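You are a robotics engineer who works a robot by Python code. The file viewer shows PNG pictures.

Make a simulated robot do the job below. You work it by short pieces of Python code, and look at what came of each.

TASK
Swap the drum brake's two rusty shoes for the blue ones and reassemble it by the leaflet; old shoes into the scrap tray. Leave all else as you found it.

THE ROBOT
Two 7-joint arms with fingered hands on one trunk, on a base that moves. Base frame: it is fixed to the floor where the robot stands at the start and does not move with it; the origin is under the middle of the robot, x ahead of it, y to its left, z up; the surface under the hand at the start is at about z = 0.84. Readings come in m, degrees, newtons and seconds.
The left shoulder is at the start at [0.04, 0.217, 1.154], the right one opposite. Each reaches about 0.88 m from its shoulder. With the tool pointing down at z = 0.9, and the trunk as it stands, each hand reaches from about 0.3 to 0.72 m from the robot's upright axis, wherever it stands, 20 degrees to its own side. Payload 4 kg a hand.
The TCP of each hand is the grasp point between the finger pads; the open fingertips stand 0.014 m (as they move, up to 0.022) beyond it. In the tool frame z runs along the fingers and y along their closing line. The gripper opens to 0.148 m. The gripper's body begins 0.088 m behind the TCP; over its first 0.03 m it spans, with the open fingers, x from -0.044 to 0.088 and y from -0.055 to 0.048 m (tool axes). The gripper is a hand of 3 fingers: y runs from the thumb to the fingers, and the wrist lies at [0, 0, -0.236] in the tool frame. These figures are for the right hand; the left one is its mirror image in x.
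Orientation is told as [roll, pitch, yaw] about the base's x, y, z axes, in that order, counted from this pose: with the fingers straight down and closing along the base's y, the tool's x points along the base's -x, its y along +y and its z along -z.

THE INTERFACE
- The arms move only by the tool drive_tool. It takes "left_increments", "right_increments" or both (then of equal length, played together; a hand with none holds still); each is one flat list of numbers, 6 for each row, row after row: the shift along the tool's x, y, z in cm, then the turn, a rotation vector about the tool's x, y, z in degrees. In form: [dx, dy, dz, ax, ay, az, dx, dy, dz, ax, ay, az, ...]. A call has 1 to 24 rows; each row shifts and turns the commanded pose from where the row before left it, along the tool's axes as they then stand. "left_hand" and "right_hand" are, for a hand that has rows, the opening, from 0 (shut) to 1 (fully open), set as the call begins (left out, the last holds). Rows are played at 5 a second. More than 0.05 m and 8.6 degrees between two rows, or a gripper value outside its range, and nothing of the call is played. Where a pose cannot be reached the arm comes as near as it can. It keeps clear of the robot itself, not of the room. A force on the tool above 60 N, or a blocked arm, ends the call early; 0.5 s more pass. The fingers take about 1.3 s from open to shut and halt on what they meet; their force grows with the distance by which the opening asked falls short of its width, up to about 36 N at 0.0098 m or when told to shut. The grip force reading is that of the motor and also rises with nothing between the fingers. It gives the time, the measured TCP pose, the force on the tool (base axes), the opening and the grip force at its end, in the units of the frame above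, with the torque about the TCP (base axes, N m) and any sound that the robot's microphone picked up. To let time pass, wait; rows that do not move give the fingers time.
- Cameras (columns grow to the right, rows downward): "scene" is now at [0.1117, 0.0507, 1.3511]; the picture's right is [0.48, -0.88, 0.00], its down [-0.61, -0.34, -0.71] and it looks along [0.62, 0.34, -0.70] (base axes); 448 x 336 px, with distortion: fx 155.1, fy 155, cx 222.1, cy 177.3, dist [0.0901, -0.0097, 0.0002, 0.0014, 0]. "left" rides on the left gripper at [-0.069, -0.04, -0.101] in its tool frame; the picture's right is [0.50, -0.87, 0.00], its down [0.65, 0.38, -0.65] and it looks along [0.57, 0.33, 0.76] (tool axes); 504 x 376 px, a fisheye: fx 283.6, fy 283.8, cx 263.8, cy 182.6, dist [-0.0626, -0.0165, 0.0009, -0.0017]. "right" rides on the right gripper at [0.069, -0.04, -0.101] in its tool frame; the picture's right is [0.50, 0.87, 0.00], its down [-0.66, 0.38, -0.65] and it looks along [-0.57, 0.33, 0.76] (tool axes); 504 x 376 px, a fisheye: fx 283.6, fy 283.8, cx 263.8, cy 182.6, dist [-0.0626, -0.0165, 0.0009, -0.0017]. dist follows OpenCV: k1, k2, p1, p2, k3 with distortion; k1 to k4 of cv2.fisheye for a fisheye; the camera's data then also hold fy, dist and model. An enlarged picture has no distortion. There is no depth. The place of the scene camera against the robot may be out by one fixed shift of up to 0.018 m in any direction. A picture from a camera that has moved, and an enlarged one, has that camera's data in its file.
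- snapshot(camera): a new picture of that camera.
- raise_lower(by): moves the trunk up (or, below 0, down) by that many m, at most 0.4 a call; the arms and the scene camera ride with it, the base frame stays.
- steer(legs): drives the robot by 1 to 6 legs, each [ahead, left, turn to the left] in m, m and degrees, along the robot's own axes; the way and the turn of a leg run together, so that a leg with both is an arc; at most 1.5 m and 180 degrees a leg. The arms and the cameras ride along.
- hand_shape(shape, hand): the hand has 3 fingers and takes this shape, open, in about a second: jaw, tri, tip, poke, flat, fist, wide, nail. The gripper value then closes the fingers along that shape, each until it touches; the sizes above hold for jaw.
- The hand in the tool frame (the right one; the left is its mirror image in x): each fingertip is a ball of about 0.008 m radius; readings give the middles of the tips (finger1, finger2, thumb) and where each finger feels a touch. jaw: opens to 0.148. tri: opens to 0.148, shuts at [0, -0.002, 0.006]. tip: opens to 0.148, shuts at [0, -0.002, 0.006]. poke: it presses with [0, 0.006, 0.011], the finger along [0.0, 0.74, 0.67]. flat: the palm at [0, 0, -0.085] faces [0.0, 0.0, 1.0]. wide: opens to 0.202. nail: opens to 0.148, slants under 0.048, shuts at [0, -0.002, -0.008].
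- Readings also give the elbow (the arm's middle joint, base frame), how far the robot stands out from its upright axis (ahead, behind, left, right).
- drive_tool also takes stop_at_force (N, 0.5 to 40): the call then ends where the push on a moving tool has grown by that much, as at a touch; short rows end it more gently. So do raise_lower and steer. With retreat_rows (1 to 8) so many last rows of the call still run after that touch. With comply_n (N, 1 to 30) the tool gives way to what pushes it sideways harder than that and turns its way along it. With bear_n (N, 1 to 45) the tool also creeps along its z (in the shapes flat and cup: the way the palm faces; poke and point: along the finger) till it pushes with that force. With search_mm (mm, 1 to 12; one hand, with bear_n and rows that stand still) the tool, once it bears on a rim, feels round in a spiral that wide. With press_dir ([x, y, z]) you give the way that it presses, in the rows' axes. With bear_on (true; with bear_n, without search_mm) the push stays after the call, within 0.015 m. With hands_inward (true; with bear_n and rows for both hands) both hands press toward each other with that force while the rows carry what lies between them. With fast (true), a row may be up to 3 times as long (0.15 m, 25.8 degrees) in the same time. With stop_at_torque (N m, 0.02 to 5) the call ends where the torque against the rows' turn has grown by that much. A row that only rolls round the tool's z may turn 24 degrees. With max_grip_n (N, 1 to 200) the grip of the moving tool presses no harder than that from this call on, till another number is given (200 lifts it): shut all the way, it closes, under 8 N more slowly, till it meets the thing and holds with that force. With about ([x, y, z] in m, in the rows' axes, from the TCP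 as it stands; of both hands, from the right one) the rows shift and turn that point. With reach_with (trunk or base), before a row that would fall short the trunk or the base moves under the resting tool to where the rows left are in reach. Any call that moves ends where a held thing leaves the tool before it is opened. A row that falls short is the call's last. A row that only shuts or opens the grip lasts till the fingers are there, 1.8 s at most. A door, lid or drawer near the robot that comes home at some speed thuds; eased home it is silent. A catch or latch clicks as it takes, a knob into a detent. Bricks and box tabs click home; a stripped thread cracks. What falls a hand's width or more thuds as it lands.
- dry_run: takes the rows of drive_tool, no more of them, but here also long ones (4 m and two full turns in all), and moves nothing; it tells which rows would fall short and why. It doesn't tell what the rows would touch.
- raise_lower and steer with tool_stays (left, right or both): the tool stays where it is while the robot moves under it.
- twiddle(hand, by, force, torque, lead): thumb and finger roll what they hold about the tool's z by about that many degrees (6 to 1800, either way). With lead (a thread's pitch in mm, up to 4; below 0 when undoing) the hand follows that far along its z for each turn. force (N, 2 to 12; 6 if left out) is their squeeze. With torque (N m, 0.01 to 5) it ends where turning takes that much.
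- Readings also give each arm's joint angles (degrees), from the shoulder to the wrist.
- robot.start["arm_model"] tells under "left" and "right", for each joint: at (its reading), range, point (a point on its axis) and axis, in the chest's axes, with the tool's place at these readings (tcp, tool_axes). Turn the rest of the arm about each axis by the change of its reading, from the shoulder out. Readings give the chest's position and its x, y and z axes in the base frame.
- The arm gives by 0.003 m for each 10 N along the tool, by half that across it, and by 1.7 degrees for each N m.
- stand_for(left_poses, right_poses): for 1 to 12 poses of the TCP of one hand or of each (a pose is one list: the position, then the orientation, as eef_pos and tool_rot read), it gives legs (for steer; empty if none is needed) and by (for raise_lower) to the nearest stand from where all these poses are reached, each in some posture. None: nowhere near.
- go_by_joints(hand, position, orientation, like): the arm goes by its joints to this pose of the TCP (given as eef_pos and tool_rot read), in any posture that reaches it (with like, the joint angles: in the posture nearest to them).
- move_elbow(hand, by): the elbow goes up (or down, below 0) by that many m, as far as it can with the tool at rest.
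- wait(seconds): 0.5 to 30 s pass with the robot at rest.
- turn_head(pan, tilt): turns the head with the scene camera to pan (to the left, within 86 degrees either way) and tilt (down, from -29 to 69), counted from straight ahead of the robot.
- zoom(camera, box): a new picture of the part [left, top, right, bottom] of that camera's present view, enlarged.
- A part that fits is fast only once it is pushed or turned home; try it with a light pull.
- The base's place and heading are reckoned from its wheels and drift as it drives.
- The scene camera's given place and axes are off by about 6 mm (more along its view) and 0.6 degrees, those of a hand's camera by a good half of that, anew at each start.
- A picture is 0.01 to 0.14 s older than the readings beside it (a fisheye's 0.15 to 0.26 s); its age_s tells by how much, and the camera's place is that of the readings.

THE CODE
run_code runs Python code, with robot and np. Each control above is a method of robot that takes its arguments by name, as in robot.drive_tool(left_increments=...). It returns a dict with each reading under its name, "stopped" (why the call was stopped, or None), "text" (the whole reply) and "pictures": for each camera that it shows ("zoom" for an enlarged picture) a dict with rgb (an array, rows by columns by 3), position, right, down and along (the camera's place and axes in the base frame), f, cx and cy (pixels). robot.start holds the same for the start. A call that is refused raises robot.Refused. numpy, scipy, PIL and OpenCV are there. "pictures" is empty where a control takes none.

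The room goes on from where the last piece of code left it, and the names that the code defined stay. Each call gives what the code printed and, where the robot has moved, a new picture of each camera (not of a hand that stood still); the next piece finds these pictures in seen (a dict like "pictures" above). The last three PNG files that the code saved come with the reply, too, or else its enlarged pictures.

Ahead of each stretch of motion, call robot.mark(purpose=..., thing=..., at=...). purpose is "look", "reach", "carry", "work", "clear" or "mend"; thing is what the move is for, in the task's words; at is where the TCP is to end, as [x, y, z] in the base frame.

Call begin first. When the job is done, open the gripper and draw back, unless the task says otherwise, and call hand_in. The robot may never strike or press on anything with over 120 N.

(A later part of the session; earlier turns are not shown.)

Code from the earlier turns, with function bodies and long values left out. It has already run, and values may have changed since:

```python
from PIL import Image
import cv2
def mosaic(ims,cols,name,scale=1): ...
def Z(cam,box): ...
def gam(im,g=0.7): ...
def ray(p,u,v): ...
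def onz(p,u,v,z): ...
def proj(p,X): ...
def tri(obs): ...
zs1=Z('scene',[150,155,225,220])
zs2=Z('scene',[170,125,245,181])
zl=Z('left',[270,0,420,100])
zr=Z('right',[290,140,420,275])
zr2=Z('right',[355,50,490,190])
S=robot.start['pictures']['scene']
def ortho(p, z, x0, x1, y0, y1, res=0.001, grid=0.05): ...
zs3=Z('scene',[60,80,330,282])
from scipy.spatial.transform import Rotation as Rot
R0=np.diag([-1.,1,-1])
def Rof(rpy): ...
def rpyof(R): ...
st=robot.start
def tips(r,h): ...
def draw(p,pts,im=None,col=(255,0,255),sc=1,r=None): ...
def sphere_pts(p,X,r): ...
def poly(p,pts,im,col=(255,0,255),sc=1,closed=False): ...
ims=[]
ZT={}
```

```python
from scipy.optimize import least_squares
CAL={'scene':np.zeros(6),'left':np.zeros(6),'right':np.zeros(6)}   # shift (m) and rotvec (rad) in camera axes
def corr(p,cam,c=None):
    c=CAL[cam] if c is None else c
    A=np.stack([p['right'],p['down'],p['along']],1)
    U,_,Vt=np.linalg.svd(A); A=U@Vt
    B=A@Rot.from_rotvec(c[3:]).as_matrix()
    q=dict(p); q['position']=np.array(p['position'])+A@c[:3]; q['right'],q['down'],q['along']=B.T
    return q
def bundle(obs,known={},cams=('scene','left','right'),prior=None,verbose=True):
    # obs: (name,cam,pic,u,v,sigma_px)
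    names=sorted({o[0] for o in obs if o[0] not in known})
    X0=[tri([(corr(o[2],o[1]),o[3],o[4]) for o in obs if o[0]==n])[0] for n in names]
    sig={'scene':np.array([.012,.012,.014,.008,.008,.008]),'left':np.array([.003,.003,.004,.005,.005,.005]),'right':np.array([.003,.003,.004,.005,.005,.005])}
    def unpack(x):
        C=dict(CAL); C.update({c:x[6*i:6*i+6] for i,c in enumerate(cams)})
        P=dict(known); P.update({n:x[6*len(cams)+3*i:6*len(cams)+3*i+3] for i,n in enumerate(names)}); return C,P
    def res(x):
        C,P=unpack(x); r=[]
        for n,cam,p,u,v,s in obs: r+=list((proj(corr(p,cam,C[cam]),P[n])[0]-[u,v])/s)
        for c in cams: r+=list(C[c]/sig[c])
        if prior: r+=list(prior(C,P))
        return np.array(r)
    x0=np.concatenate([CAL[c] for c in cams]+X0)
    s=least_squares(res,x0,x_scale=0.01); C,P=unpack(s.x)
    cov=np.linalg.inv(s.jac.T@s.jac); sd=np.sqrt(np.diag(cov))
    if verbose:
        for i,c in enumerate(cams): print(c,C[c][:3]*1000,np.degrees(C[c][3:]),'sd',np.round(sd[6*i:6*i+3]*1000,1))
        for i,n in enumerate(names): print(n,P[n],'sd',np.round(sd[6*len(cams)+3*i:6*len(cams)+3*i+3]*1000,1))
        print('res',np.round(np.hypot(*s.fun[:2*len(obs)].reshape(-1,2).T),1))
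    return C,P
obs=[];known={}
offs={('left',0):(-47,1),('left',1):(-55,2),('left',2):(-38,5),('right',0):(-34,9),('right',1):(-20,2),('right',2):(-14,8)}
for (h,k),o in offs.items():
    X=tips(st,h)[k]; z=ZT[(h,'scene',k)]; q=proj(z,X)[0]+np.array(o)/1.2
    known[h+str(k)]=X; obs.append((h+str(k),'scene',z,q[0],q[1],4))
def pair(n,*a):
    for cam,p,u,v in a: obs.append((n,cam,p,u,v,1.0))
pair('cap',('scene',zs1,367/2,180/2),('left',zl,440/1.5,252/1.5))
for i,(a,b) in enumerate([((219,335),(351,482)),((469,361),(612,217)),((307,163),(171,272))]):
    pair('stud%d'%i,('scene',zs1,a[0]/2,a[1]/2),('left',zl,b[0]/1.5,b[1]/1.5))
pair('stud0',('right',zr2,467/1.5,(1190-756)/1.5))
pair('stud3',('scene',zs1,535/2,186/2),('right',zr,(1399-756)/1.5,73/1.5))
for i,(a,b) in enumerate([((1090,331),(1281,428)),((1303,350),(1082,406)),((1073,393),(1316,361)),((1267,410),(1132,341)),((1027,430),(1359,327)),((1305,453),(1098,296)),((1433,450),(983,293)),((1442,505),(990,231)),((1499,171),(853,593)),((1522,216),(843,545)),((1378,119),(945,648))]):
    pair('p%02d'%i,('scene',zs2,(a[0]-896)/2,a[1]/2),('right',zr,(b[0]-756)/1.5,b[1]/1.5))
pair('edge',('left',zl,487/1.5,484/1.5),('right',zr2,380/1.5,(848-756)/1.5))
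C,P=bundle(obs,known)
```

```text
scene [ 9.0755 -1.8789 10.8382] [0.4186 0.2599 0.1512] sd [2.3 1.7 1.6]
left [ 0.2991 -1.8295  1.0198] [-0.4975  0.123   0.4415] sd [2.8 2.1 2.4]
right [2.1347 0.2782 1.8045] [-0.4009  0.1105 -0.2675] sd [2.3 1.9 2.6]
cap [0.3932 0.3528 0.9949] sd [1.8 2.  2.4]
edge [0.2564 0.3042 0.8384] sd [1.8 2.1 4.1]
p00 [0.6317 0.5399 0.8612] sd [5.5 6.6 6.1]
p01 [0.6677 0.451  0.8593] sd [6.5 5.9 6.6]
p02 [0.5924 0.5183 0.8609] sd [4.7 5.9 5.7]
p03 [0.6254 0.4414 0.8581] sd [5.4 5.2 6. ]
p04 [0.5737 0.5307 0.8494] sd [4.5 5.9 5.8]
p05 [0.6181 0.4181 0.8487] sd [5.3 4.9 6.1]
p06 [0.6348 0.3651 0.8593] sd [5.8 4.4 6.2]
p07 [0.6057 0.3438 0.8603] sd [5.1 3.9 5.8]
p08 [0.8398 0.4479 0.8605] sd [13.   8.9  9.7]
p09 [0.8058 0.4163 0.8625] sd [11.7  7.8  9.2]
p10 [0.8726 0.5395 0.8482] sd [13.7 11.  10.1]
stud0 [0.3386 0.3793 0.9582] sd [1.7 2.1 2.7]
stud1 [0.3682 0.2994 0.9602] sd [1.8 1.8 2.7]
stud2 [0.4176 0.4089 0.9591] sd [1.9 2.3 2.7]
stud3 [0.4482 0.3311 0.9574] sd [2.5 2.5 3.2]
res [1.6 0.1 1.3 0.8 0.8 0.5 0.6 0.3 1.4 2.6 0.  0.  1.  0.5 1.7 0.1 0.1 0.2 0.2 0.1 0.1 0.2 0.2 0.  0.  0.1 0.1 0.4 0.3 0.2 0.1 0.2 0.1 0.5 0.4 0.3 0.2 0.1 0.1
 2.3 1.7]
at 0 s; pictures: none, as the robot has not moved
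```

```python
def pri(C,P): return [(P['p10'][2]-0.84)/0.002,(P['edge'][2]-0.84)/0.002,(P['p04'][2]-0.843)/0.002,(P['p05'][2]-0.843)/0.002]
C,P0=bundle(obs,known,prior=pri); CAL.update(C); obs0=list(obs); known0=dict(known)
S0=corr(S,'scene'); zs3c=corr(zs3,'scene')
e1=onz(S0,140,236,0.84); e2=onz(S0,370,268,0.84); e3=onz(S0,20,219,0.84)
print(e1,e2,e3)
Image.fromarray(ortho(zs3c,0.84,0.1,1.0,-0.15,1.05,0.001)).save('a.png')
for x,y in [(0.82,0.43),(0.86,0.45),(0.90,0.46),(0.95,0.48)]:
  for zz in (0.87,):
    for h in ['left','right']:
        r=robot.stand_for(**{h+'_poses':[[x,y,zz,0,0,20]]}); print(x,y,h,r['legs'],r['by'])
al=[[0.393,0.354,0.9,0,0,20],[0.393,0.354,1.05,0,0,20],[0.635,0.495,0.87,0,0,20],[0.45,0.7,0.87,0,0,20],[0.61,0.35,0.87,0,0,20],[0.6,0.15,0.9,0,0,20]]
for h in ['left','right']:
    r=robot.stand_for(**{h+'_poses':al}); print('all-but-far',h,r['legs'],r['by'])
    r=robot.stand_for(**{h+'_poses':al+[[0.82,0.43,0.87,0,0,20]]}); print('all',h,r['legs'],r['by'])
r=robot.stand_for(left_poses=al[:4],right_poses=[al[0],al[4],al[5]]); print('both',r['legs'],r['by'])
z=Z('left',[330,0,504,200]); z2=Z('scene',[0,200,448,336])
mosaic([gam(z['rgb'],0.5),gam(z2['rgb'],0.5)],2,'b.png',1.6)
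```

```text
scene [10.3965 -2.5888 11.0876] [0.3164 0.0957 0.1498] sd [2.  1.6 1.5]
left [-0.0692 -1.6953  1.3222] [-0.4995  0.1861  0.4416] sd [2.3 2.  2.4]
right [2.4286 0.3918 1.0372] [-0.3589  0.0006 -0.206 ] sd [2.1 1.8 2.5]
cap [0.3931 0.353  0.9947] sd [1.4 1.4 1.5]
edge [0.2563 0.3042 0.8388] sd [1.8 1.6 1.7]
p00 [0.6351 0.5449 0.8564] sd [3.4 3.9 3. ]
p01 [0.6717 0.4554 0.8542] sd [4.1 3.7 3.4]
p02 [0.5951 0.5226 0.8567] sd [3.  3.5 2.8]
p03 [0.6285 0.4452 0.8537] sd [3.5 3.3 3.1]
p04 [0.5769 0.5364 0.8439] sd [2.6 2.7 1.7]
p05 [0.6216 0.4222 0.8435] sd [2.8 2.3 1.7]
p06 [0.638  0.368  0.8548] sd [3.9 3.  3.4]
p07 [0.6082 0.3462 0.8565] sd [3.6 2.7 3.3]
p08 [0.85   0.4553 0.852 ] sd [7.9 5.5 5.1]
p09 [0.8146 0.4226 0.8546] sd [7.2 5.  4.9]
p10 [0.8828 0.5481 0.8398] sd [5.2 3.9 1.9]
stud0 [0.3385 0.3794 0.9581] sd [1.4 1.4 1.5]
stud1 [0.368  0.2995 0.96  ] sd [1.5 1.3 1.6]
stud2 [0.4174 0.4091 0.9588] sd [1.5 1.6 1.8]
stud3 [0.4485 0.3318 0.9565] sd [1.9 1.9 2. ]
res [1.7 0.2 1.4 0.5 0.6 0.4 0.6 0.3 1.2 2.7 0.  0.  1.1 0.6 2.  0.2 0.1 0.1 0.1 0.1 0.1 0.2 0.2 0.1 0.1 0.4 0.3 0.6 0.4 0.3 0.3 0.  0.  0.6 0.5 0.3 0.2 0.4 0.3
 2.4 1.7]
[0.2071 0.3996 0.84  ] [ 0.4604 -0.2348  0.84  ] [0.0735 0.7982 0.84  ]
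0.82 0.43 left [[0.15, 0.075, 0.0], [0.0, 0.0, -60.0]] -0.2
0.82 0.43 right [[0.075, 0.225, 0.0], [0.0, 0.0, 90.0]] -0.2
0.86 0.45 left [[0.15, 0.075, 0.0], [0.0, 0.0, -60.0]] -0.2
0.86 0.45 right None None
0.9 0.46 left None None
0.9 0.46 right None None
0.95 0.48 left None None
0.95 0.48 right None None
all-but-far left [[0.075, 0.15, 0.0], [0.0, 0.0, -15.0]] -0.2
all left [[0.15, 0.0, 0.0], [0.0, 0.0, -30.0]] -0.2
all-but-far right [[-0.075, 0.375, 0.0], [0.0, 0.0, 60.0]] -0.1
all right [[0.075, 0.225, 0.0], [0.0, 0.0, 90.0]] -0.3
both [[0.15, 0.15, 0.0], [0.0, 0.0, 15.0]] -0.3
at 0 s; pictures: scene, a.png, b.png
```

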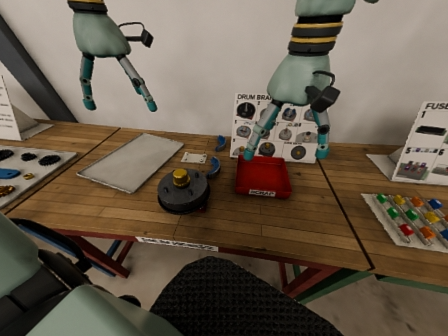

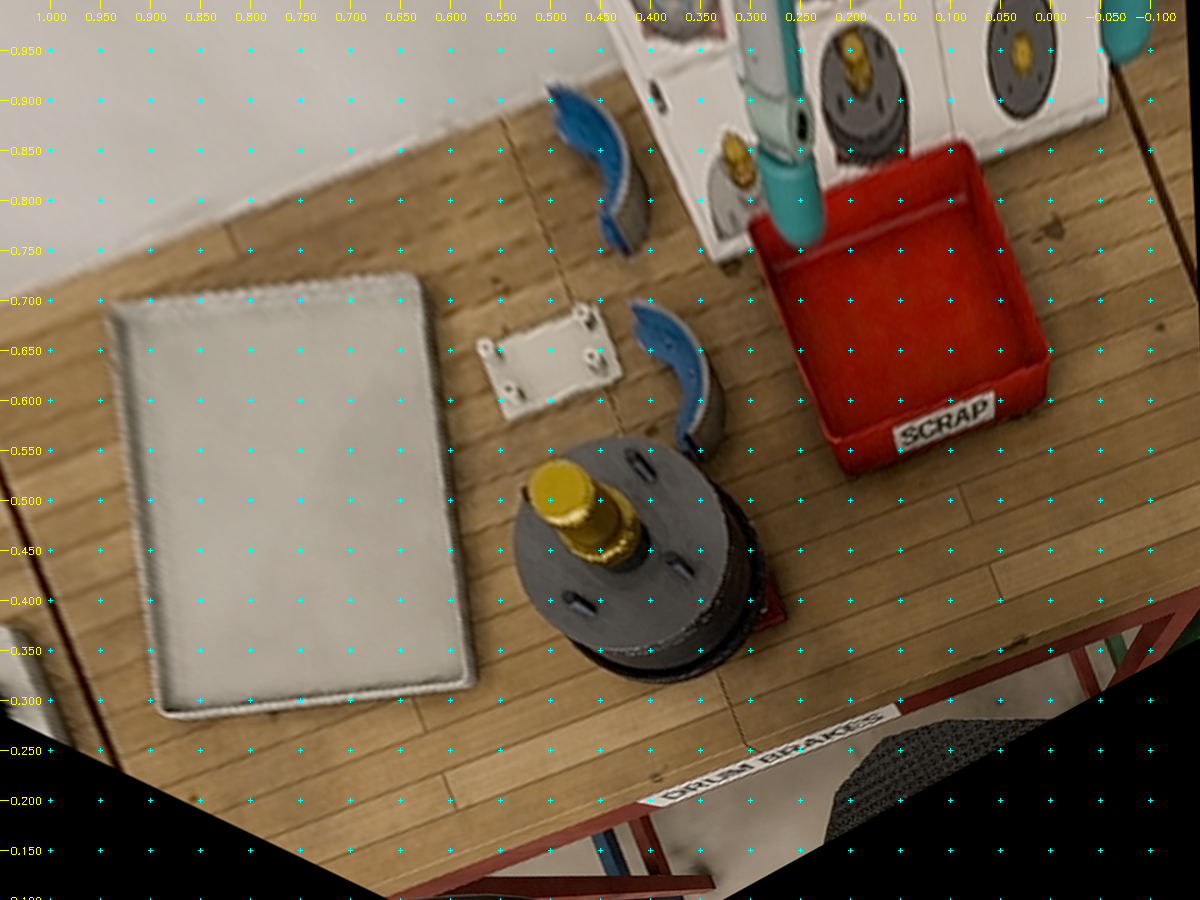

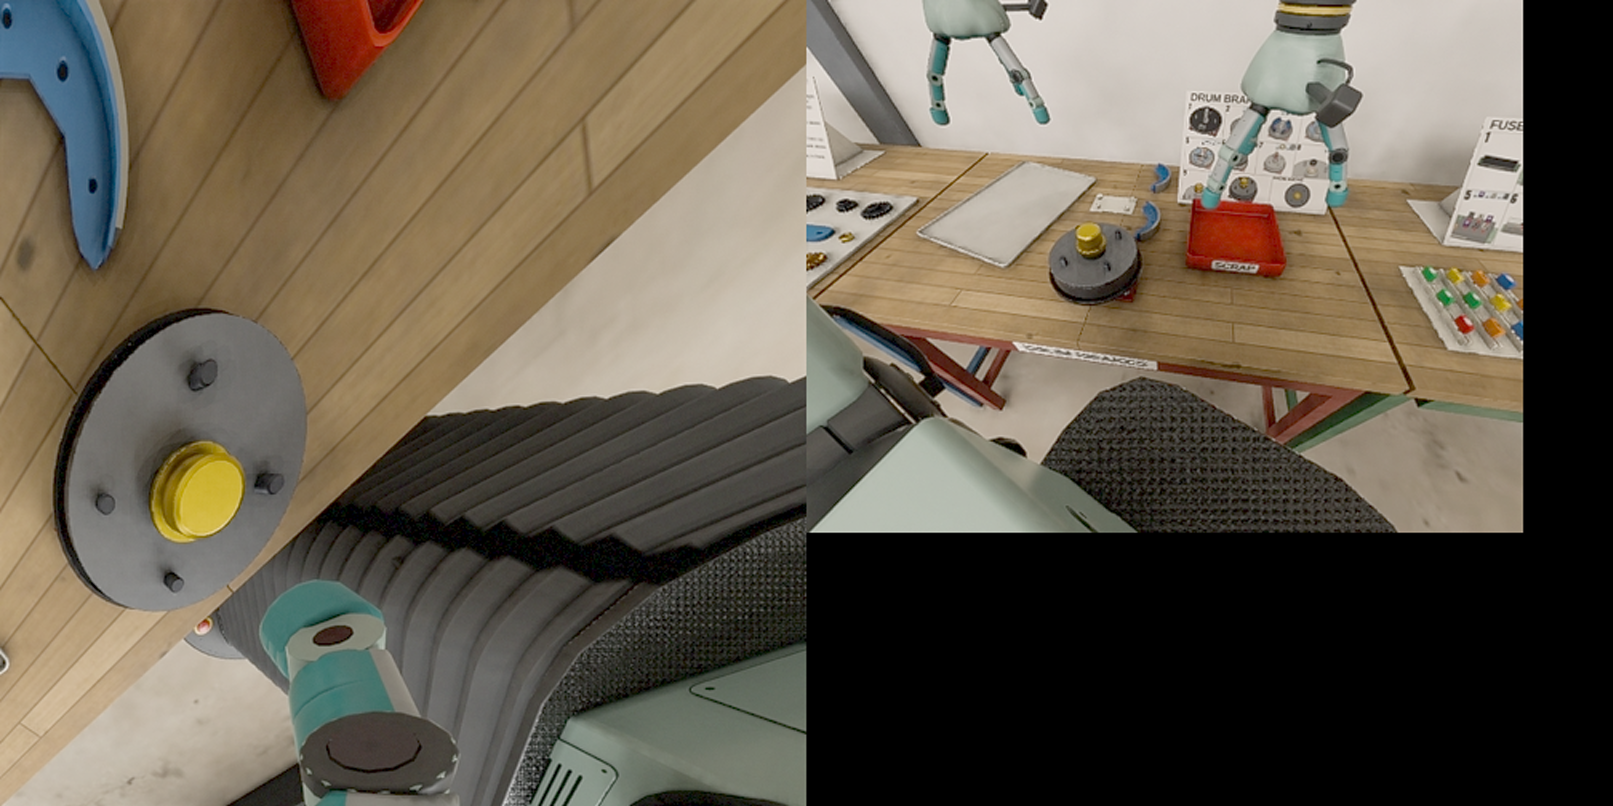

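```python
zc=corr(z,'left')
for a in [(400,522),(500,545),(640,578),(470,412),(620,395),(780,378),(520,720)]:
    o,d=ray(zc,a[0]/1.6,a[1]/1.6); print(a,'slope',d[1]/d[0],[np.round(o+d*(x-o[0])/d[0],3) for x in (0.13,0.10)])
AM=st['arm_model']
def fk(h,q):
    m=AM[h]; R=np.eye(3); t=np.zeros(3); pts=[];axs=[]
    for i in range(7):
        p=R@np.array(m['point'][i])+t; a=R@np.array(m['axis'][i]); a/=np.linalg.norm(a); pts.append(p); axs.append(a)
        Q=Rot.from_rotvec(a*np.radians(q[i]-m['at'][i])).as_matrix(); R=Q@R; t=Q@(t-p)+p
    return R@np.array(m['tcp'])+t, R@np.array(m['tool_axes']).T, np.array(pts), np.array(axs)
def ik(h,p,R,q0,it=80):
    q=np.array(q0,float); rg=np.array(AM[h]['range']); 
    for _ in range(it):
        t,Rt,pts,axs=fk(h,q); e=np.concatenate([p-t,0.2*Rot.from_matrix(R@Rt.T).as_rotvec()])
        if np.linalg.norm(e)<2e-4: break
        J=np.concatenate([np.cross(axs,t-pts),0.2*axs],1).T
        dq=J.T@np.linalg.solve(J@J.T+1e-4*np.eye(6),e); dq*=min(1,0.25/np.abs(dq).max())
        q=np.clip(q+np.degrees(dq),rg[:,0]+3,rg[:,1]-3)
    return q,np.linalg.norm(e)
def tochest(stand,p,R):
    x,y,th,dz=stand; Q=Rot.from_euler('z',-th,degrees=True).as_matrix()
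    return Q@(np.array(p)-[x,y,1.154+dz])-[0.009,0.005,0],Q@R
N=np.array([0.9287,0.3708,0]); L=np.array([-0.3708,0.9287,0]); HD=21.8
def nl(n,l,z=0): return n*N+l*L+np.array([0,0,z])
for nm,p in [('brake',(0.393,0.354)),('holder',(0.632,0.492)),('shoe1',(0.61,0.345)),('shoe2',(0.815,0.42)),('scrap',(0.66,0.15))]: print(nm,np.dot(p,N[:2]),np.dot(p,L[:2]))
targets=[('cap',(0.393,0.354,1.06),60),('cap',(0.393,0.354,0.97),60),('trayS',(0.38,0.64,0.86),60),('drum',(0.56,0.76,0.93),80),('drumH',(0.393,0.354,1.08),60),
 ('spring',(0.355,0.34,0.92),112),('holder',(0.65,0.5,0.87),112),('shoeL',(0.365,0.425,0.91),22),('shoeR',(0.42,0.285,0.91),202),('scrap',(0.62,0.15,0.9),202),('shoe1',(0.61,0.335,0.87),202),('shoe2',(0.815,0.41,0.87),202)]
for stand in [(0.09,0.15,-15,0),(0.09,0.15,-25,0),(0.11,0.10,-25,0),(0.11,0.10,-25,0.1),(0.12,0.08,-30,0.05)]:
    print(stand,'from edge',round(0.3405-np.dot(stand[:2],N[:2]),3)); q=st['left_joint angles']
    for nm,p,yaw in targets:
        pc,Rc=tochest(stand,p,Rof([0,0,yaw])); q,e=ik('left',pc,Rc,q)
        w=pc-0.236*Rc[:,2]-np.array(AM['left']['point'][1])
        print('  ',nm,np.round(q),'err %.3f'%e,'reach %.3f'%np.linalg.norm(w),np.round(pc[:2],2))
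```

```text
(400, 522) slope 1.2796655325208464 [array([0.13 , 0.009, 0.651]), array([ 0.1  , -0.03 ,  0.595])]
(500, 545) slope 1.2609365307606981 [array([0.13 , 0.015, 0.81 ]), array([ 0.1  , -0.023,  0.768])]
(640, 578) slope 1.2428475103300547 [array([0.13 , 0.021, 0.944]), array([ 0.1  , -0.016,  0.914])]
(470, 412) slope 2.038838671324456 [array([ 0.13 , -0.25 ,  0.408]), array([ 0.1  , -0.311,  0.331])]
(620, 395) slope 2.0577830088660307 [array([ 0.13 , -0.257,  0.614]), array([ 0.1  , -0.318,  0.555])]
(780, 378) slope 2.0638919123342263 [array([ 0.13 , -0.259,  0.747]), array([ 0.1  , -0.321,  0.699])]
(520, 720) slope 0.7729801757890719 [array([0.13 , 0.181, 1.046]), array([0.1  , 0.158, 1.024])]
brake 0.4962423 0.18303539999999996
holder 0.769372 0.22257479999999996
shoe1 0.694433 0.09421349999999996
shoe2 0.9126264999999999 0.087852
scrap 0.668562 -0.10542300000000004
(0.09, 0.15, -15, 0) from edge 0.201
   cap [ -1. 136.  17. 141. -70.  69.  20.] err 0.059 reach 0.247 [0.23 0.27]
   cap [-15. 138.   8. 141. -92.  51.  42.] err 0.130 reach 0.209 [0.23 0.27]
   trayS [ 11. 125. -70. 127. -93.  32. -16.] err 0.000 reach 0.352 [0.14 0.54]
   drum [ -8. 112. -31.  74. -75.  74. -46.] err 0.000 reach 0.552 [0.29 0.71]
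   drumH [  4. 144.  11. 141. -60.  65.  11.] err 0.041 reach 0.259 [0.23 0.27]
   spring [ -20.  144.    2.  141. -114.   41.  121.] err 0.230 reach 0.166 [0.2  0.25]
   holder [-48. 131.   5.  94. -69.  51.  33.] err 0.000 reach 0.487 [0.44 0.48]
   shoeL [ -12.  141.  -28.  141. -122.   33.   15.] err 0.184 reach 0.191 [0.19 0.33]
   shoeR [ -63.  128.   74.  141. -119.   98.  169.] err 0.144 reach 0.239 [0.27 0.21]
   scrap [-63. 144.  54. 100. -94.  72. 169.] err 0.099 reach 0.475 [0.5  0.13]
   shoe1 [ -63.  132.   40.  110. -100.   67.  160.] err 0.000 reach 0.423 [0.45 0.31]
   shoe2 [-63. 144.  22.  46. -52.  74.  98.] err 0.139 reach 0.630 [0.62 0.43]
(0.09, 0.15, -25, 0) from edge 0.201
   cap [ 21. 129.   1. 141. -74.  82.  20.] err 0.091 reach 0.222 [0.18 0.31]
   cap [ 13. 124. -15. 141. -96.  69.  36.] err 0.166 reach 0.179 [0.18 0.31]
   trayS [ 39. 131. -96. 126. -97.  40. -24.] err 0.000 reach 0.353 [0.05 0.56]
   drum [ 28. 115. -67.  76. -77.  75. -48.] err 0.000 reach 0.547 [0.16 0.75]
   drumH [ 22. 144.  -6. 141. -62.  71.   9.] err 0.077 reach 0.235 [0.18 0.31]
   spring [   8.  144.  -29.  141. -108.   41.  106.] err 0.300 reach 0.132 [0.15 0.28]
   holder [-29. 120. -14. 100. -77.  51.  37.] err 0.000 reach 0.462 [0.35 0.55]
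   shoeL [   5.  144.  -56.  141. -126.   31.   10.] err 0.225 reach 0.171 [0.12 0.36]
   shoeR [ -63.  112.   69.  141. -121.  100.  169.] err 0.141 reach 0.202 [0.23 0.26]
   scrap [-63. 144.  46. 107. -94.  69. 169.] err 0.029 reach 0.436 [0.47 0.22]
   shoe1 [ -53.  117.   30.  118. -106.   70.  163.] err 0.000 reach 0.390 [0.38 0.38]
   shoe2 [-63. 140.   9.  56. -46.  66. 100.] err 0.048 reach 0.599 [0.54 0.54]
(0.11, 0.1, -25, 0) from edge 0.201
   cap [ 43. 130. -19. 141. -78.  92.   5.] err 0.090 reach 0.219 [0.14 0.34]
   cap [ 42. 127. -44. 141. -99.  79.  17.] err 0.162 reach 0.175 [0.14 0.34]
   trayS [  56.  136. -103.  118.  -98.   55.  -43.] err 0.000 reach 0.390 [0.01 0.6 ]
   drum [ 43. 112. -75.  65. -86.  84. -59.] err 0.000 reach 0.576 [0.12 0.78]
   drumH [ 39. 139. -18. 141. -71.  86.  -1.] err 0.075 reach 0.232 [0.14 0.34]
   spring [  35.  144.  -60.  141. -111.   56.   78.] err 0.291 reach 0.127 [0.11 0.32]
   holder [   2.  103.  -28.  100. -101.   75.   30.] err 0.000 reach 0.465 [0.31 0.59]
   shoeL [  18.  143.  -75.  141. -122.   34.  -12.] err 0.186 reach 0.190 [0.08 0.4 ]
   shoeR [  24.   76.  -21.  141. -136.  129.  169.] err 0.117 reach 0.177 [0.19 0.29]
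   scrap [  62.   48.  -55.  116. -156.  141.  143.] err 0.000 reach 0.399 [0.43 0.26]
   shoe1 [  32.   77.  -34.  122. -138.  116.  136.] err 0.000 reach 0.374 [0.34 0.42]
   shoe2 [  62.   60.  -49.   60. -151.  121.   90.] err 0.000 reach 0.589 [0.5  0.57]
(0.11, 0.1, -25, 0.1) from edge 0.201
   cap [  41.  127.  -46.  141. -102.   76.   19.] err 0.170 reach 0.172 [0.14 0.34]
   cap [  31.  114.  -66.  141. -137.   73.   38.] err 0.195 reach 0.175 [0.14 0.34]
   trayS [  -0.  113.  -95.  112. -106.   -6.   12.] err 0.000 reach 0.417 [0.01 0.6 ]
   drum [ -57.  116.  -62.   63. -123.  -60.  107.] err 0.000 reach 0.582 [0.12 0.78]
   drumH [ 26. 144. -40. 141. -86.  54.  14.] err 0.180 reach 0.178 [0.14 0.34]
   spring [  12.  106.  -70.  141. -161.   78.  108.] err 0.238 reach 0.161 [0.11 0.32]
   holder [  16.   89.  -44.   94. -114.   74.   32.] err 0.000 reach 0.486 [0.31 0.59]
   shoeL [  21.  114.  -88.  141. -161.   53.   10.] err 0.129 reach 0.219 [0.08 0.4 ]
   shoeR [   7.   72.  -34.  141. -161.  119.  169.] err 0.102 reach 0.208 [0.19 0.29]
   scrap [  48.   46.  -54.  112. -161.  129.  145.] err 0.000 reach 0.416 [0.43 0.26]
   shoe1 [  19.   71.  -34.  116. -144.  103.  140.] err 0.000 reach 0.400 [0.34 0.42]
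   shoe2 [  52.   54.  -45.   52. -147.  105.   94.] err 0.000 reach 0.605 [0.5  0.57]
(0.12, 0.08, -30, 0.05) from edge 0.199
   cap [ 59. 141. -49. 141. -89.  89.  -2.] err 0.132 reach 0.187 [0.09 0.37]
   cap [  58.  136.  -79.  141. -118.   77.   12.] err 0.191 reach 0.164 [0.09 0.37]
   trayS [  67.  139. -118.  110. -100.   52.  -48.] err 0.000 reach 0.423 [-0.06  0.61]
   drum [ 60. 113. -99.  59. -82.  79. -64.] err 0.000 reach 0.591 [0.03 0.8 ]
   drumH [ 55. 144. -44. 141. -83.  87.  -5.] err 0.120 reach 0.198 [0.09 0.37]
   spring [  56.  143. -101.  141. -142.   73.   71.] err 0.289 reach 0.136 [0.06 0.34]
   holder [  54.  102.  -83.   99. -107.   72.   28.] err 0.000 reach 0.468 [0.24 0.62]
   shoeL [  42.  136. -104.  141. -139.   48.  -17.] err 0.142 reach 0.211 [0.03 0.42]
   shoeR [ 112.  105. -132.  141. -147.  111.  169.] err 0.162 reach 0.167 [0.15 0.32]
   scrap [  78.   63.  -89.  122. -131.  102.  169.] err 0.001 reach 0.372 [0.39 0.31]
   shoe1 [  70.   92.  -92.  123. -126.   85.  151.] err 0.000 reach 0.367 [0.29 0.46]
   shoe2 [  75.   73.  -89.   64. -115.   91.  106.] err 0.000 reach 0.579 [0.43 0.63]
at 0 s; pictures: none, as the robot has not moved
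```

```python
def show(r,keys=('t','left_eef_pos','left_tool_rot','left_ft_force','left_moment','left_width','left_gripper_force','left_joint angles','stopped')):
    print({k.replace('left_',''):r.get(k) for k in keys})
    ex=[l for l in r['text'].split('\n') if not any(l.startswith(p) for p in ('t:','left_eef','left_tool','left_ft','left_mom','left_width','left_gripper','left_shape','left_joint','left_elbow','left_fingertips','right_','trunk','robot x','stands out','chest','head pan'))]
    if ex: print('  |',' / '.join(ex))
robot.mark(purpose='reach',thing='drum brake',at=[0.45,0.69,1.19])
r=robot.steer(legs=[[-0.029,0.266,-8]])
print(r['text']); last=r
```

```text
t: 2.6
left_eef_pos: [0.4558, 0.6946, 1.1903]
left_tool_rot: [-0.2, 0.2, -7.8]
left_ft_force: [-0.2, 0.2, -0.4]
left_moment: [0.01, 0.02, 0.01]
left_width: 0.1479
left_gripper_force: 0.1
left_shape: jaw
left_fingertips: [[-0.0716, 0.0417, 0.0064], [0.0711, 0.0416, 0.0061], [-0.0002, -0.0821, 0.0059]]
left_joint angles: [-10.6, 136.2, 7.9, 83.2, -79.3, 108.9, -124.0]
left_elbow: [0.1727, 0.7115, 1.4114]
right_eef_pos: [0.4414, 0.2898, 1.1604]
right_tool_rot: [-0.1, 0.3, -8.0]
right_ft_force: [-0.7, 0.9, 0.0]
right_moment: [-0.04, 0.02, -0.01]
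right_width: 0.1479
right_gripper_force: 0.0
right_shape: jaw
right_fingertips: [[0.0706, 0.041, 0.0059], [-0.0714, 0.0404, 0.0064], [0.0001, -0.0817, 0.006]]
right_joint angles: [121.6, -1.0, -90.4, 73.2, -100.9, 121.1, 124.8]
right_elbow: [0.3139, 0.0422, 1.3446]
trunk travel left (down, up): [-0.325, 0.181]
robot x, y, heading: [-0.0082, 0.2658, -7.9]
stands out: [0.528, 0.276, 0.554, 0.276]
chest position: [-0.006, 0.2719, 1.1531]
chest axes: [[0.9905, -0.1372, -0.0037], [0.1372, 0.9905, -0.0033], [0.0042, 0.0028, 1.0]]
head pan, tilt: [29.0, 44.4]
at 3 s; pictures: scene, right, left
```

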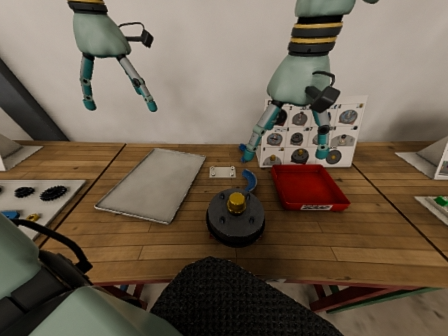

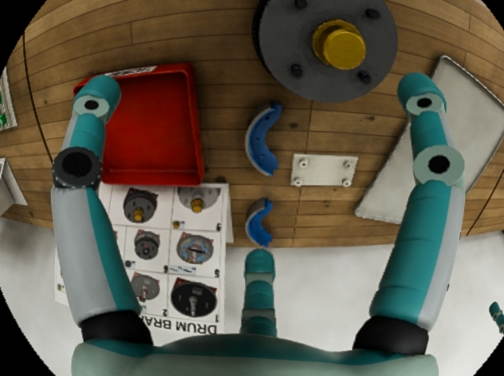

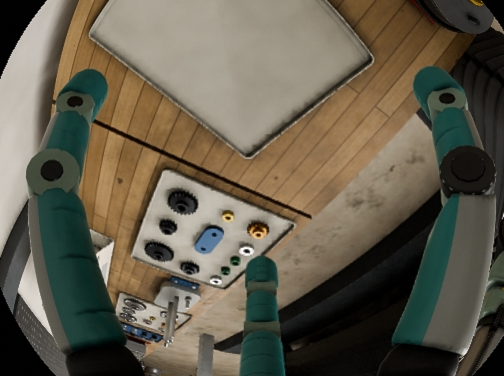

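```python
zA=Z('right',[270,0,400,110]); zB=Z('right',[235,90,365,255]); zC=Z('right',[165,215,225,275])
zD=Z('scene',[199,185,274,246]); zE=Z('scene',[200,135,275,195]); zF=Z('scene',[310,92,370,137])
mosaic([gam(zA['rgb']),gam(zB['rgb'])],2,'a.png',1.5)
mosaic([gam(zD['rgb']),gam(zE['rgb'])],2,'b.png',2)
mosaic([gam(zC['rgb'][::-1,::-1]),gam(zF['rgb'])],2,'c.png',1.8)
```

```text
at 3 s; pictures: a.png, b.png, c.png
```

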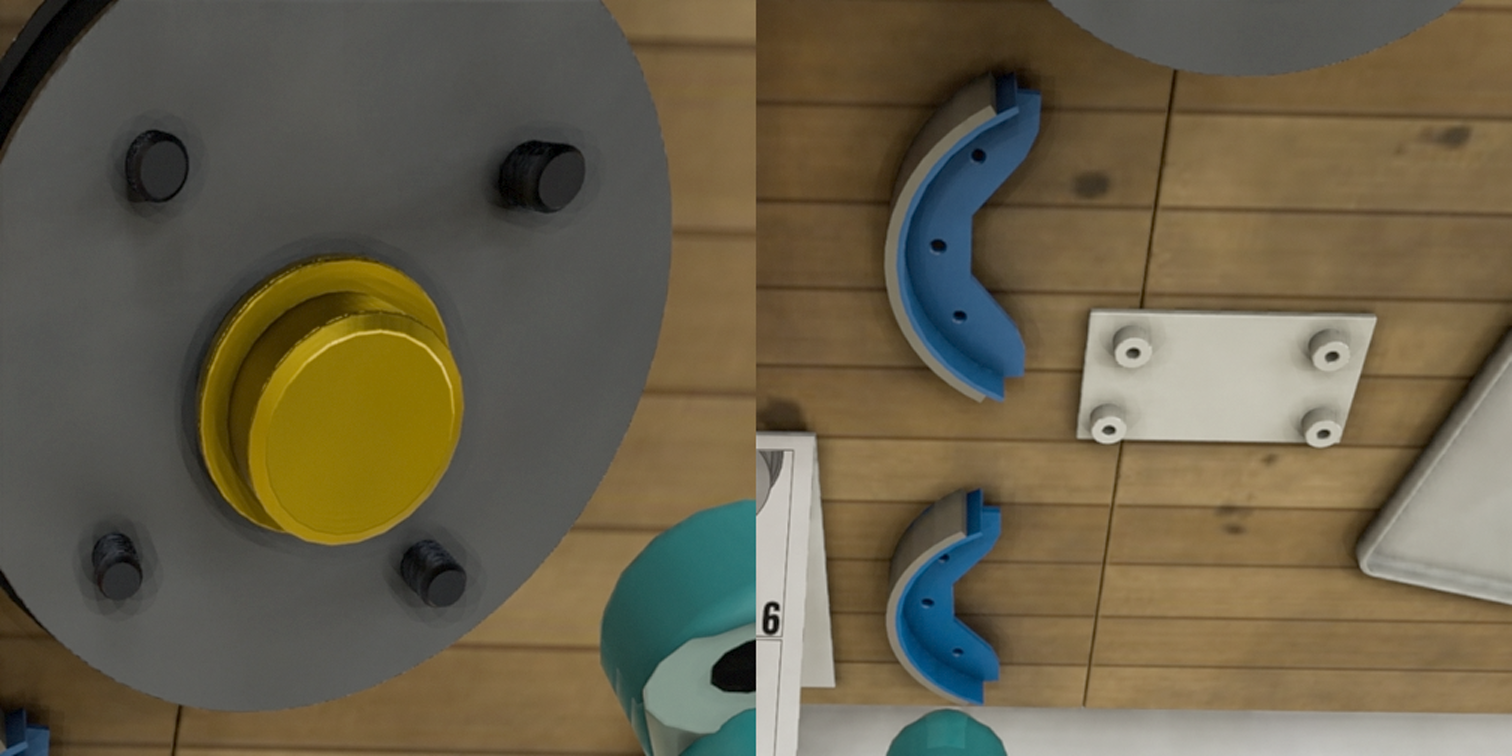

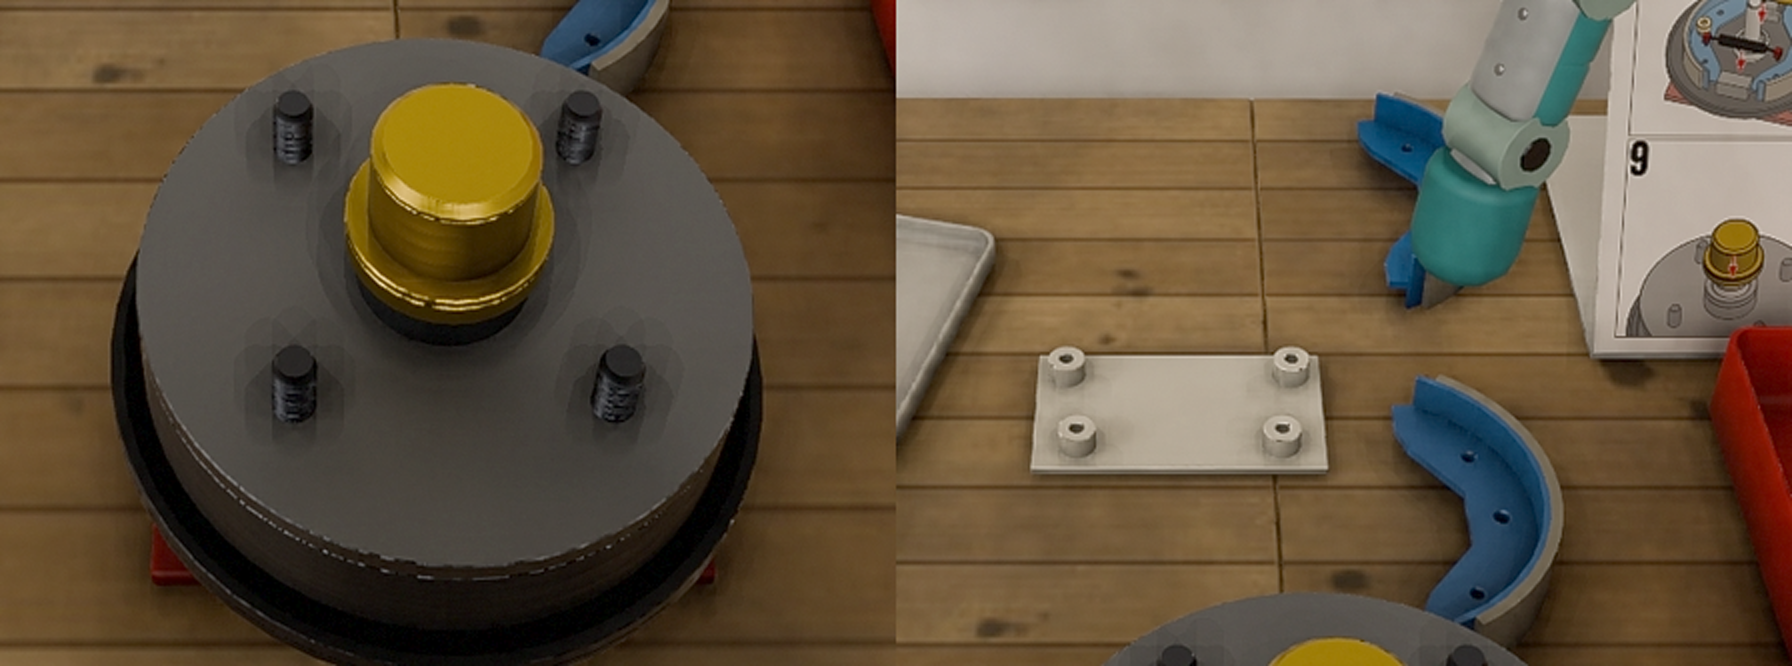

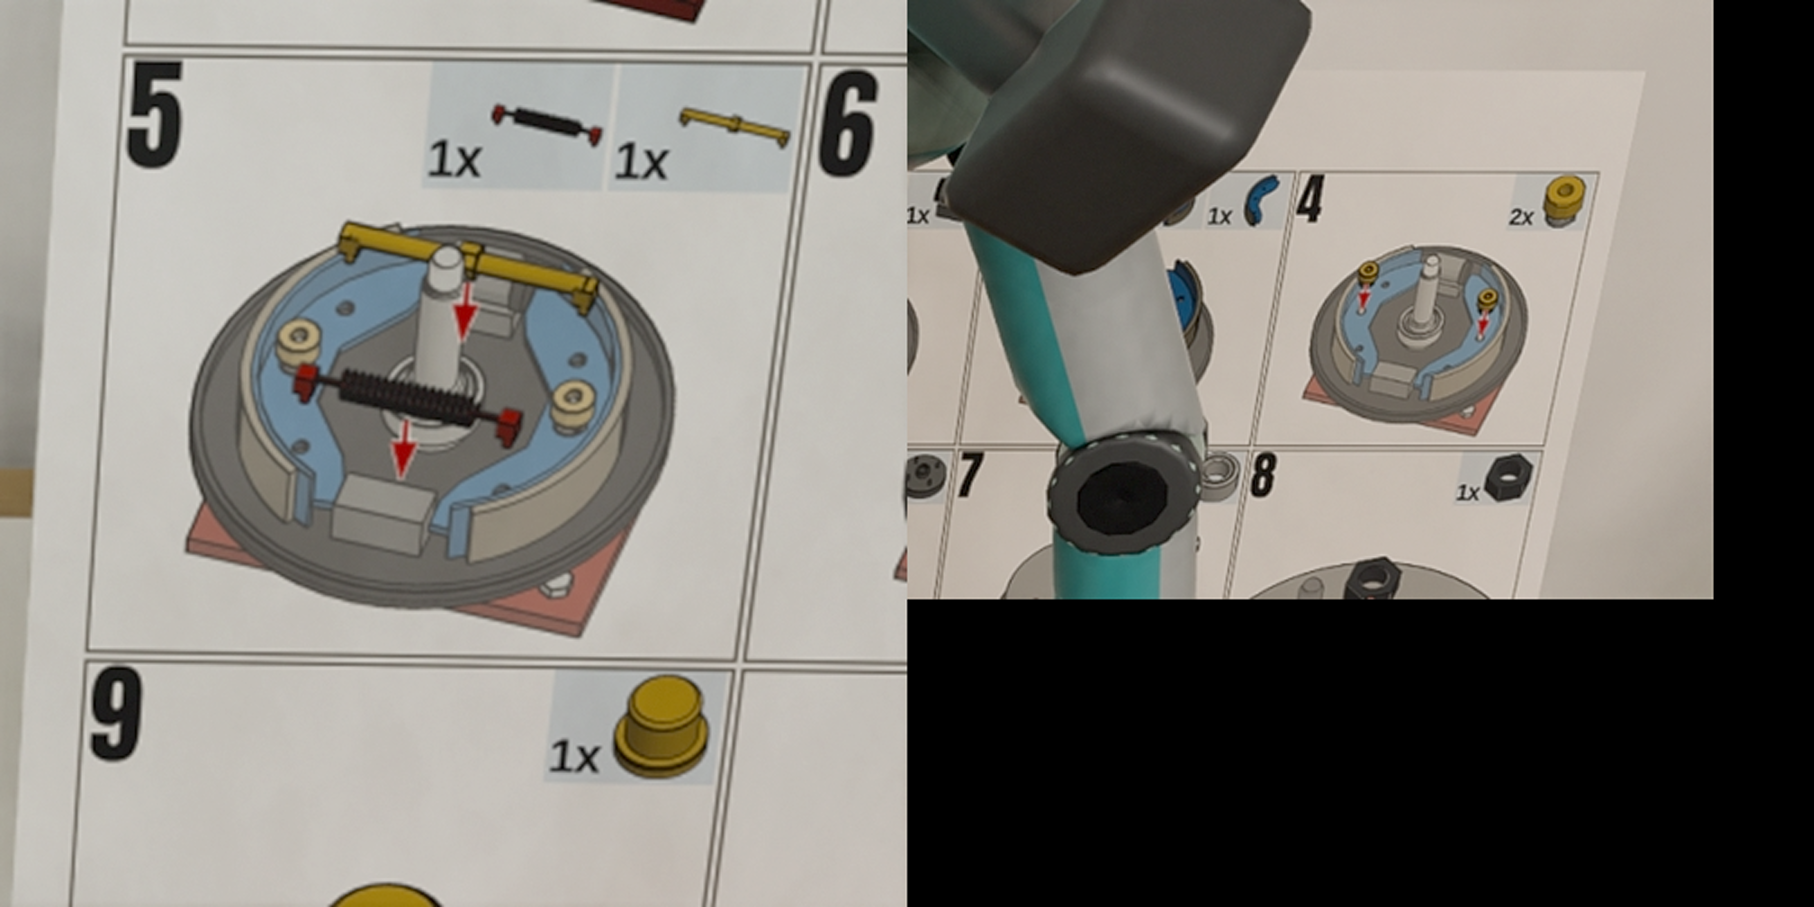

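```python
STD={0:np.zeros(3),1:np.zeros(3)}  # planar offset (x,y,yaw about the brake) of each stand's frame; stand 1 is the reference
PIV=np.array([0.393,0.354,0])
def standfix(p,s):
    if not np.any(s): return p
    Q=Rot.from_euler('z',s[2]).as_matrix(); q=dict(p)
    q['position']=Q@(p['position']-PIV)+PIV+[s[0],s[1],0]
    for k in ('right','down','along'): q[k]=Q@p[k]
    return q
def bundle2(obs,known={},cams=('scene','left','right'),stands=(0,),prior=None,verbose=True,only=None):
    # obs: (name,cam,pic,u,v,sigma_px,stand)
    names=sorted({o[0] for o in obs if o[0] not in known})
    X0=[]
    for n in names:
        oo=[(standfix(corr(o[2],o[1]),STD[o[6]]),o[3],o[4]) for o in obs if o[0]==n]
        X0.append(tri(oo)[0] if len(oo)>1 else onz(*oo[0],0.86))
    sig={'scene':np.array([.012,.012,.014,.008,.008,.008]),'left':np.array([.003,.003,.004,.005,.005,.005]),'right':np.array([.003,.003,.004,.005,.005,.005])}
    nc=6*len(cams); ns=nc+3*len(stands)
    def unpack(x):
        C=dict(CAL); C.update({c:x[6*i:6*i+6] for i,c in enumerate(cams)})
        T=dict(STD); T.update({s:x[nc+3*i:nc+3*i+3] for i,s in enumerate(stands)})
        P=dict(known); P.update({n:x[ns+3*i:ns+3*i+3] for i,n in enumerate(names)}); return C,T,P
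    def res(x):
        C,T,P=unpack(x); r=[]; cache={}
        for n,cam,p,u,v,s,sd in obs:
            key=(id(p),n in known)
            if key not in cache:
                q=corr(p,cam,C[cam]); cache[key]=q if n in known else standfix(q,T[sd])
            r+=list((proj(cache[key],P[n])[0]-[u,v])/s)
        for c in cams: r+=list(C[c]/sig[c])
        for s in stands: r+=list(T[s]/[0.01,0.01,0.02])
        if prior: r+=list(prior(C,P))
        return np.array(r)
    x0=np.concatenate([CAL[c] for c in cams]+[STD[s] for s in stands]+X0)
    s=least_squares(res,x0,x_scale=0.01); C,T,P=unpack(s.x)
    sd=np.sqrt(np.diag(np.linalg.pinv(s.jac.T@s.jac)))
    if verbose:
        for i,c in enumerate(cams): print(c,np.round(C[c][:3]*1000,2),np.round(np.degrees(C[c][3:]),2),'sd',np.round(sd[6*i:6*i+3]*1000,1))
        for k in stands: print('stand',k,T[k][:2]*1000,np.degrees(T[k][2]))
        for i,n in enumerate(names):
            if only is None or any(n.startswith(o) for o in only): print(n,P[n],'sd',np.round(sd[ns+3*i:ns+3*i+3]*1000,1))
        e=np.hypot(*s.fun[:2*len(obs)].reshape(-1,2).T); print('rms',round(float(np.sqrt((e**2).mean())),2),'worst',[(obs[i][0],obs[i][1],round(float(e[i]),1)) for i in np.argsort(-e)[:6]])
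    return C,T,P
OBS=[o[:5]+((o[5] if o[5]>1 else 1.5),0) for o in obs0]
def add(cam,p,sc,ox,d,s=1.0,stand=1,oy=0):
    for n,(u,v) in d.items(): OBS.append((n,cam,p,(u-ox+0.5)/sc-0.5,(v-oy+0.5)/sc-0.5,s,stand))
add('right',zA,1.5,0,{'cap':(359,431),'stud1':(164,169),'stud0':(562,178),'stud2':(446,587),'stud3':(122,581)},1.5)
add('right',zB,1.5,756,{'p00':(1323,434),'p01':(1108,430),'p02':(1332,356),'p03':(1133,353),'p04':(1376,316),'p05':(1091,311),'p06':(959,316),'p07':(938,245),'h13':(979,155),'p08':(957,652),'p09':(927,602),'h23':(944,558),'p10':(1086,706)})
add('scene',zD,2,0,{'cap':(457,144),'stud0':(294,360),'stud1':(623,360),'stud2':(294,103),'stud3':(582,103)})
add('scene',zE,2,896,{'p00':(1066,358),'p01':(1292,358),'p02':(1076,428),'p03':(1282,428),'p04':(1031,469),'p05':(1327,469),'p06':(1468,457),'p07':(1501,517),'h13':(1477,593),'p08':(1407,148),'p10':(1253,99)})
def pri(C,P): return [(P['p10'][2]-0.84)/0.004,(P['edge'][2]-0.84)/0.004,(P['edge'][2]-P['p10'][2])/0.001]+[(P['stud%d'%i][2]-P['stud0'][2])/0.0003 for i in (1,2,3)]+[(P['p0%d'%i][2]-P['p00'][2])/0.0003 for i in (1,2,3)]+[(P[k][2]-P['p07'][2])/0.0003 for k in ('p06','p08','p09','h13','h23')]
C,T,P=bundle2(OBS,known0,prior=pri); CAL.update(C); STD.update(T)
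def dist(a,b): return round(float(np.linalg.norm(P[a]-P[b])),4)
print(dist('p00','p01'),dist('p02','p03'),'shoe1',dist('p06','p07'),dist('p07','h13'),'shoe2',dist('p08','p09'),dist('p09','h23'),np.mean([P['stud%d'%i] for i in range(4)],0))
```

```text
scene [ 7.41 -5.06  8.98] [-0.07  0.43  0.19] sd [1.7 1.3 1.4]
left [ 0.74 -1.81  3.97] [-0.45  0.29  0.34] sd [2.4 1.8 2. ]
right [ 2.02  0.59 -0.93] [-0.   -0.08 -0.11] sd [1.3 1.3 1.6]
stand 0 [0.7569 3.2873] -0.15390151608045155
cap [0.3923 0.3568 0.9941] sd [1.5 0.8 1.7]
edge [0.2548 0.3072 0.8386] sd [1.8 1.3 2.3]
h13 [0.5636 0.3453 0.8562] sd [2.3 1.2 2.4]
h23 [0.774  0.4139 0.8562] sd [3.7 1.7 2.4]
p00 [0.6338 0.5438 0.8552] sd [2.7 1.7 2.4]
p01 [0.6685 0.4524 0.8552] sd [2.9 1.4 2.4]
p02 [0.5945 0.5225 0.8552] sd [2.5 1.5 2.4]
p03 [0.6253 0.4426 0.8552] sd [2.6 1.3 2.4]
p04 [0.5753 0.5349 0.8443] sd [2.5 1.8 2.8]
p05 [0.6191 0.4205 0.8443] sd [2.7 1.4 2.8]
p06 [0.6349 0.3661 0.8562] sd [2.7 1.3 2.4]
p07 [0.6062 0.3457 0.8562] sd [2.5 1.2 2.4]
p08 [0.8401 0.4475 0.8562] sd [4.  1.8 2.4]
p09 [0.8086 0.418  0.8562] sd [3.8 1.8 2.4]
p10 [0.8782 0.543  0.8392] sd [4.4 2.3 2.3]
stud0 [0.3384 0.3822 0.9579] sd [1.4 0.9 1.7]
stud1 [0.3684 0.3033 0.958 ] sd [1.5 0.9 1.7]
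stud2 [0.4172 0.4118 0.9579] sd [1.6 0.9 1.7]
stud3 [0.4474 0.3332 0.9578] sd [1.7 0.9 1.7]
rms 0.85 worst [('edge', 'left', 3.4), ('stud0', 'left', 2.2), ('edge', 'right', 2.2), ('stud1', 'left', 1.8), ('p10', 'scene', 1.6), ('left0', 'scene', 1.5)]
0.0978 0.0856 shoe1 0.0352 0.0426 shoe2 0.0432 0.0348 [0.3929 0.3576 0.9579]
at 3 s; pictures: none, as the robot has not moved
```

```python
def circ(c,r,z=None,n=72):
    t=np.linspace(0,2*np.pi,n); zz=c[2] if z is None else z
    return np.stack([c[0]+r*np.cos(t),c[1]+r*np.sin(t),np.full(n,zz)],1)
def up(p,sc,g=0.7): return cv2.resize(gam(p['rgb'],g),None,fx=sc,fy=sc,interpolation=cv2.INTER_CUBIC)
def over(p,cam,circles=(),pts=(),sc=1.5,lines=(),g=0.7):
    q=corr(p,cam); im=up(p,sc,g)
    for c,r,z in circles: poly(q,circ(c,r,z),im,(255,0,255),sc)
    for l in lines: poly(q,np.array(l),im,(0,255,0),sc)
    if len(pts): draw(q,np.array(pts),im,(0,255,0),sc)
    return im
def fitcirc(views,x0,fix={}):
    # views: (pic,cam,scale,ox,[(u,v)..]); x=(cx,cy,z,r)
    free=[i for i in range(4) if i not in fix]
    def full(x):
        y=np.array(x0,float); y[free]=x
        for k,v in fix.items(): y[k]=v
        return y
    def res(x):
        y=full(x); r=[]
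        for p,cam,sc,ox,uv in views:
            q=corr(p,cam)
            for u,v in uv:
                X=onz(q,(u-ox+0.5)/sc-0.5,(v+0.5)/sc-0.5,y[2]); r.append(np.hypot(*(X[:2]-y[:2]))-y[3])
        return np.array(r)*1000
    s=least_squares(res,np.array(x0,float)[free],x_scale=0.01); return full(s.x),round(float(np.sqrt((s.fun**2).mean())),2)
BC=np.array([0.3926,0.3572,0.994])
print('drum top',fitcirc([(zD,'scene',2,0,[(137,290),(752,300),(440,40),(440,565),(230,110),(660,115),(215,475),(665,490)]),(zA,'right',1.5,0,[(672,230),(240,711),(603,2),(560,590),(80,660)])],[0.393,0.357,0.94,0.09]))
print('flange top',fitcirc([(zD,'scene',2,0,[(345,213),(554,225),(450,307),(380,285),(520,287)]),(zA,'right',1.5,0,[(203,420),(345,260),(420,295),(240,510),(250,305)])],[0.393,0.357,0.965,0.028]))
cs=[(BC,0.0195,0.994),(BC,0.022,0.991),(BC,0.022,0.966),(BC,0.028,0.966),(BC,0.028,0.958),(BC,0.025,0.941),(BC,0.089,0.941)]
mosaic([over(zD,'scene',cs,sc=2),over(zA,'right',cs,sc=1.7)],2,'a.png')
```

```text
drum top (array([0.3932, 0.3584, 0.9367, 0.0867]), 2.86)
flange top (array([0.3935, 0.3579, 0.9591, 0.028 ]), 0.51)
at 3 s; pictures: a.png
```

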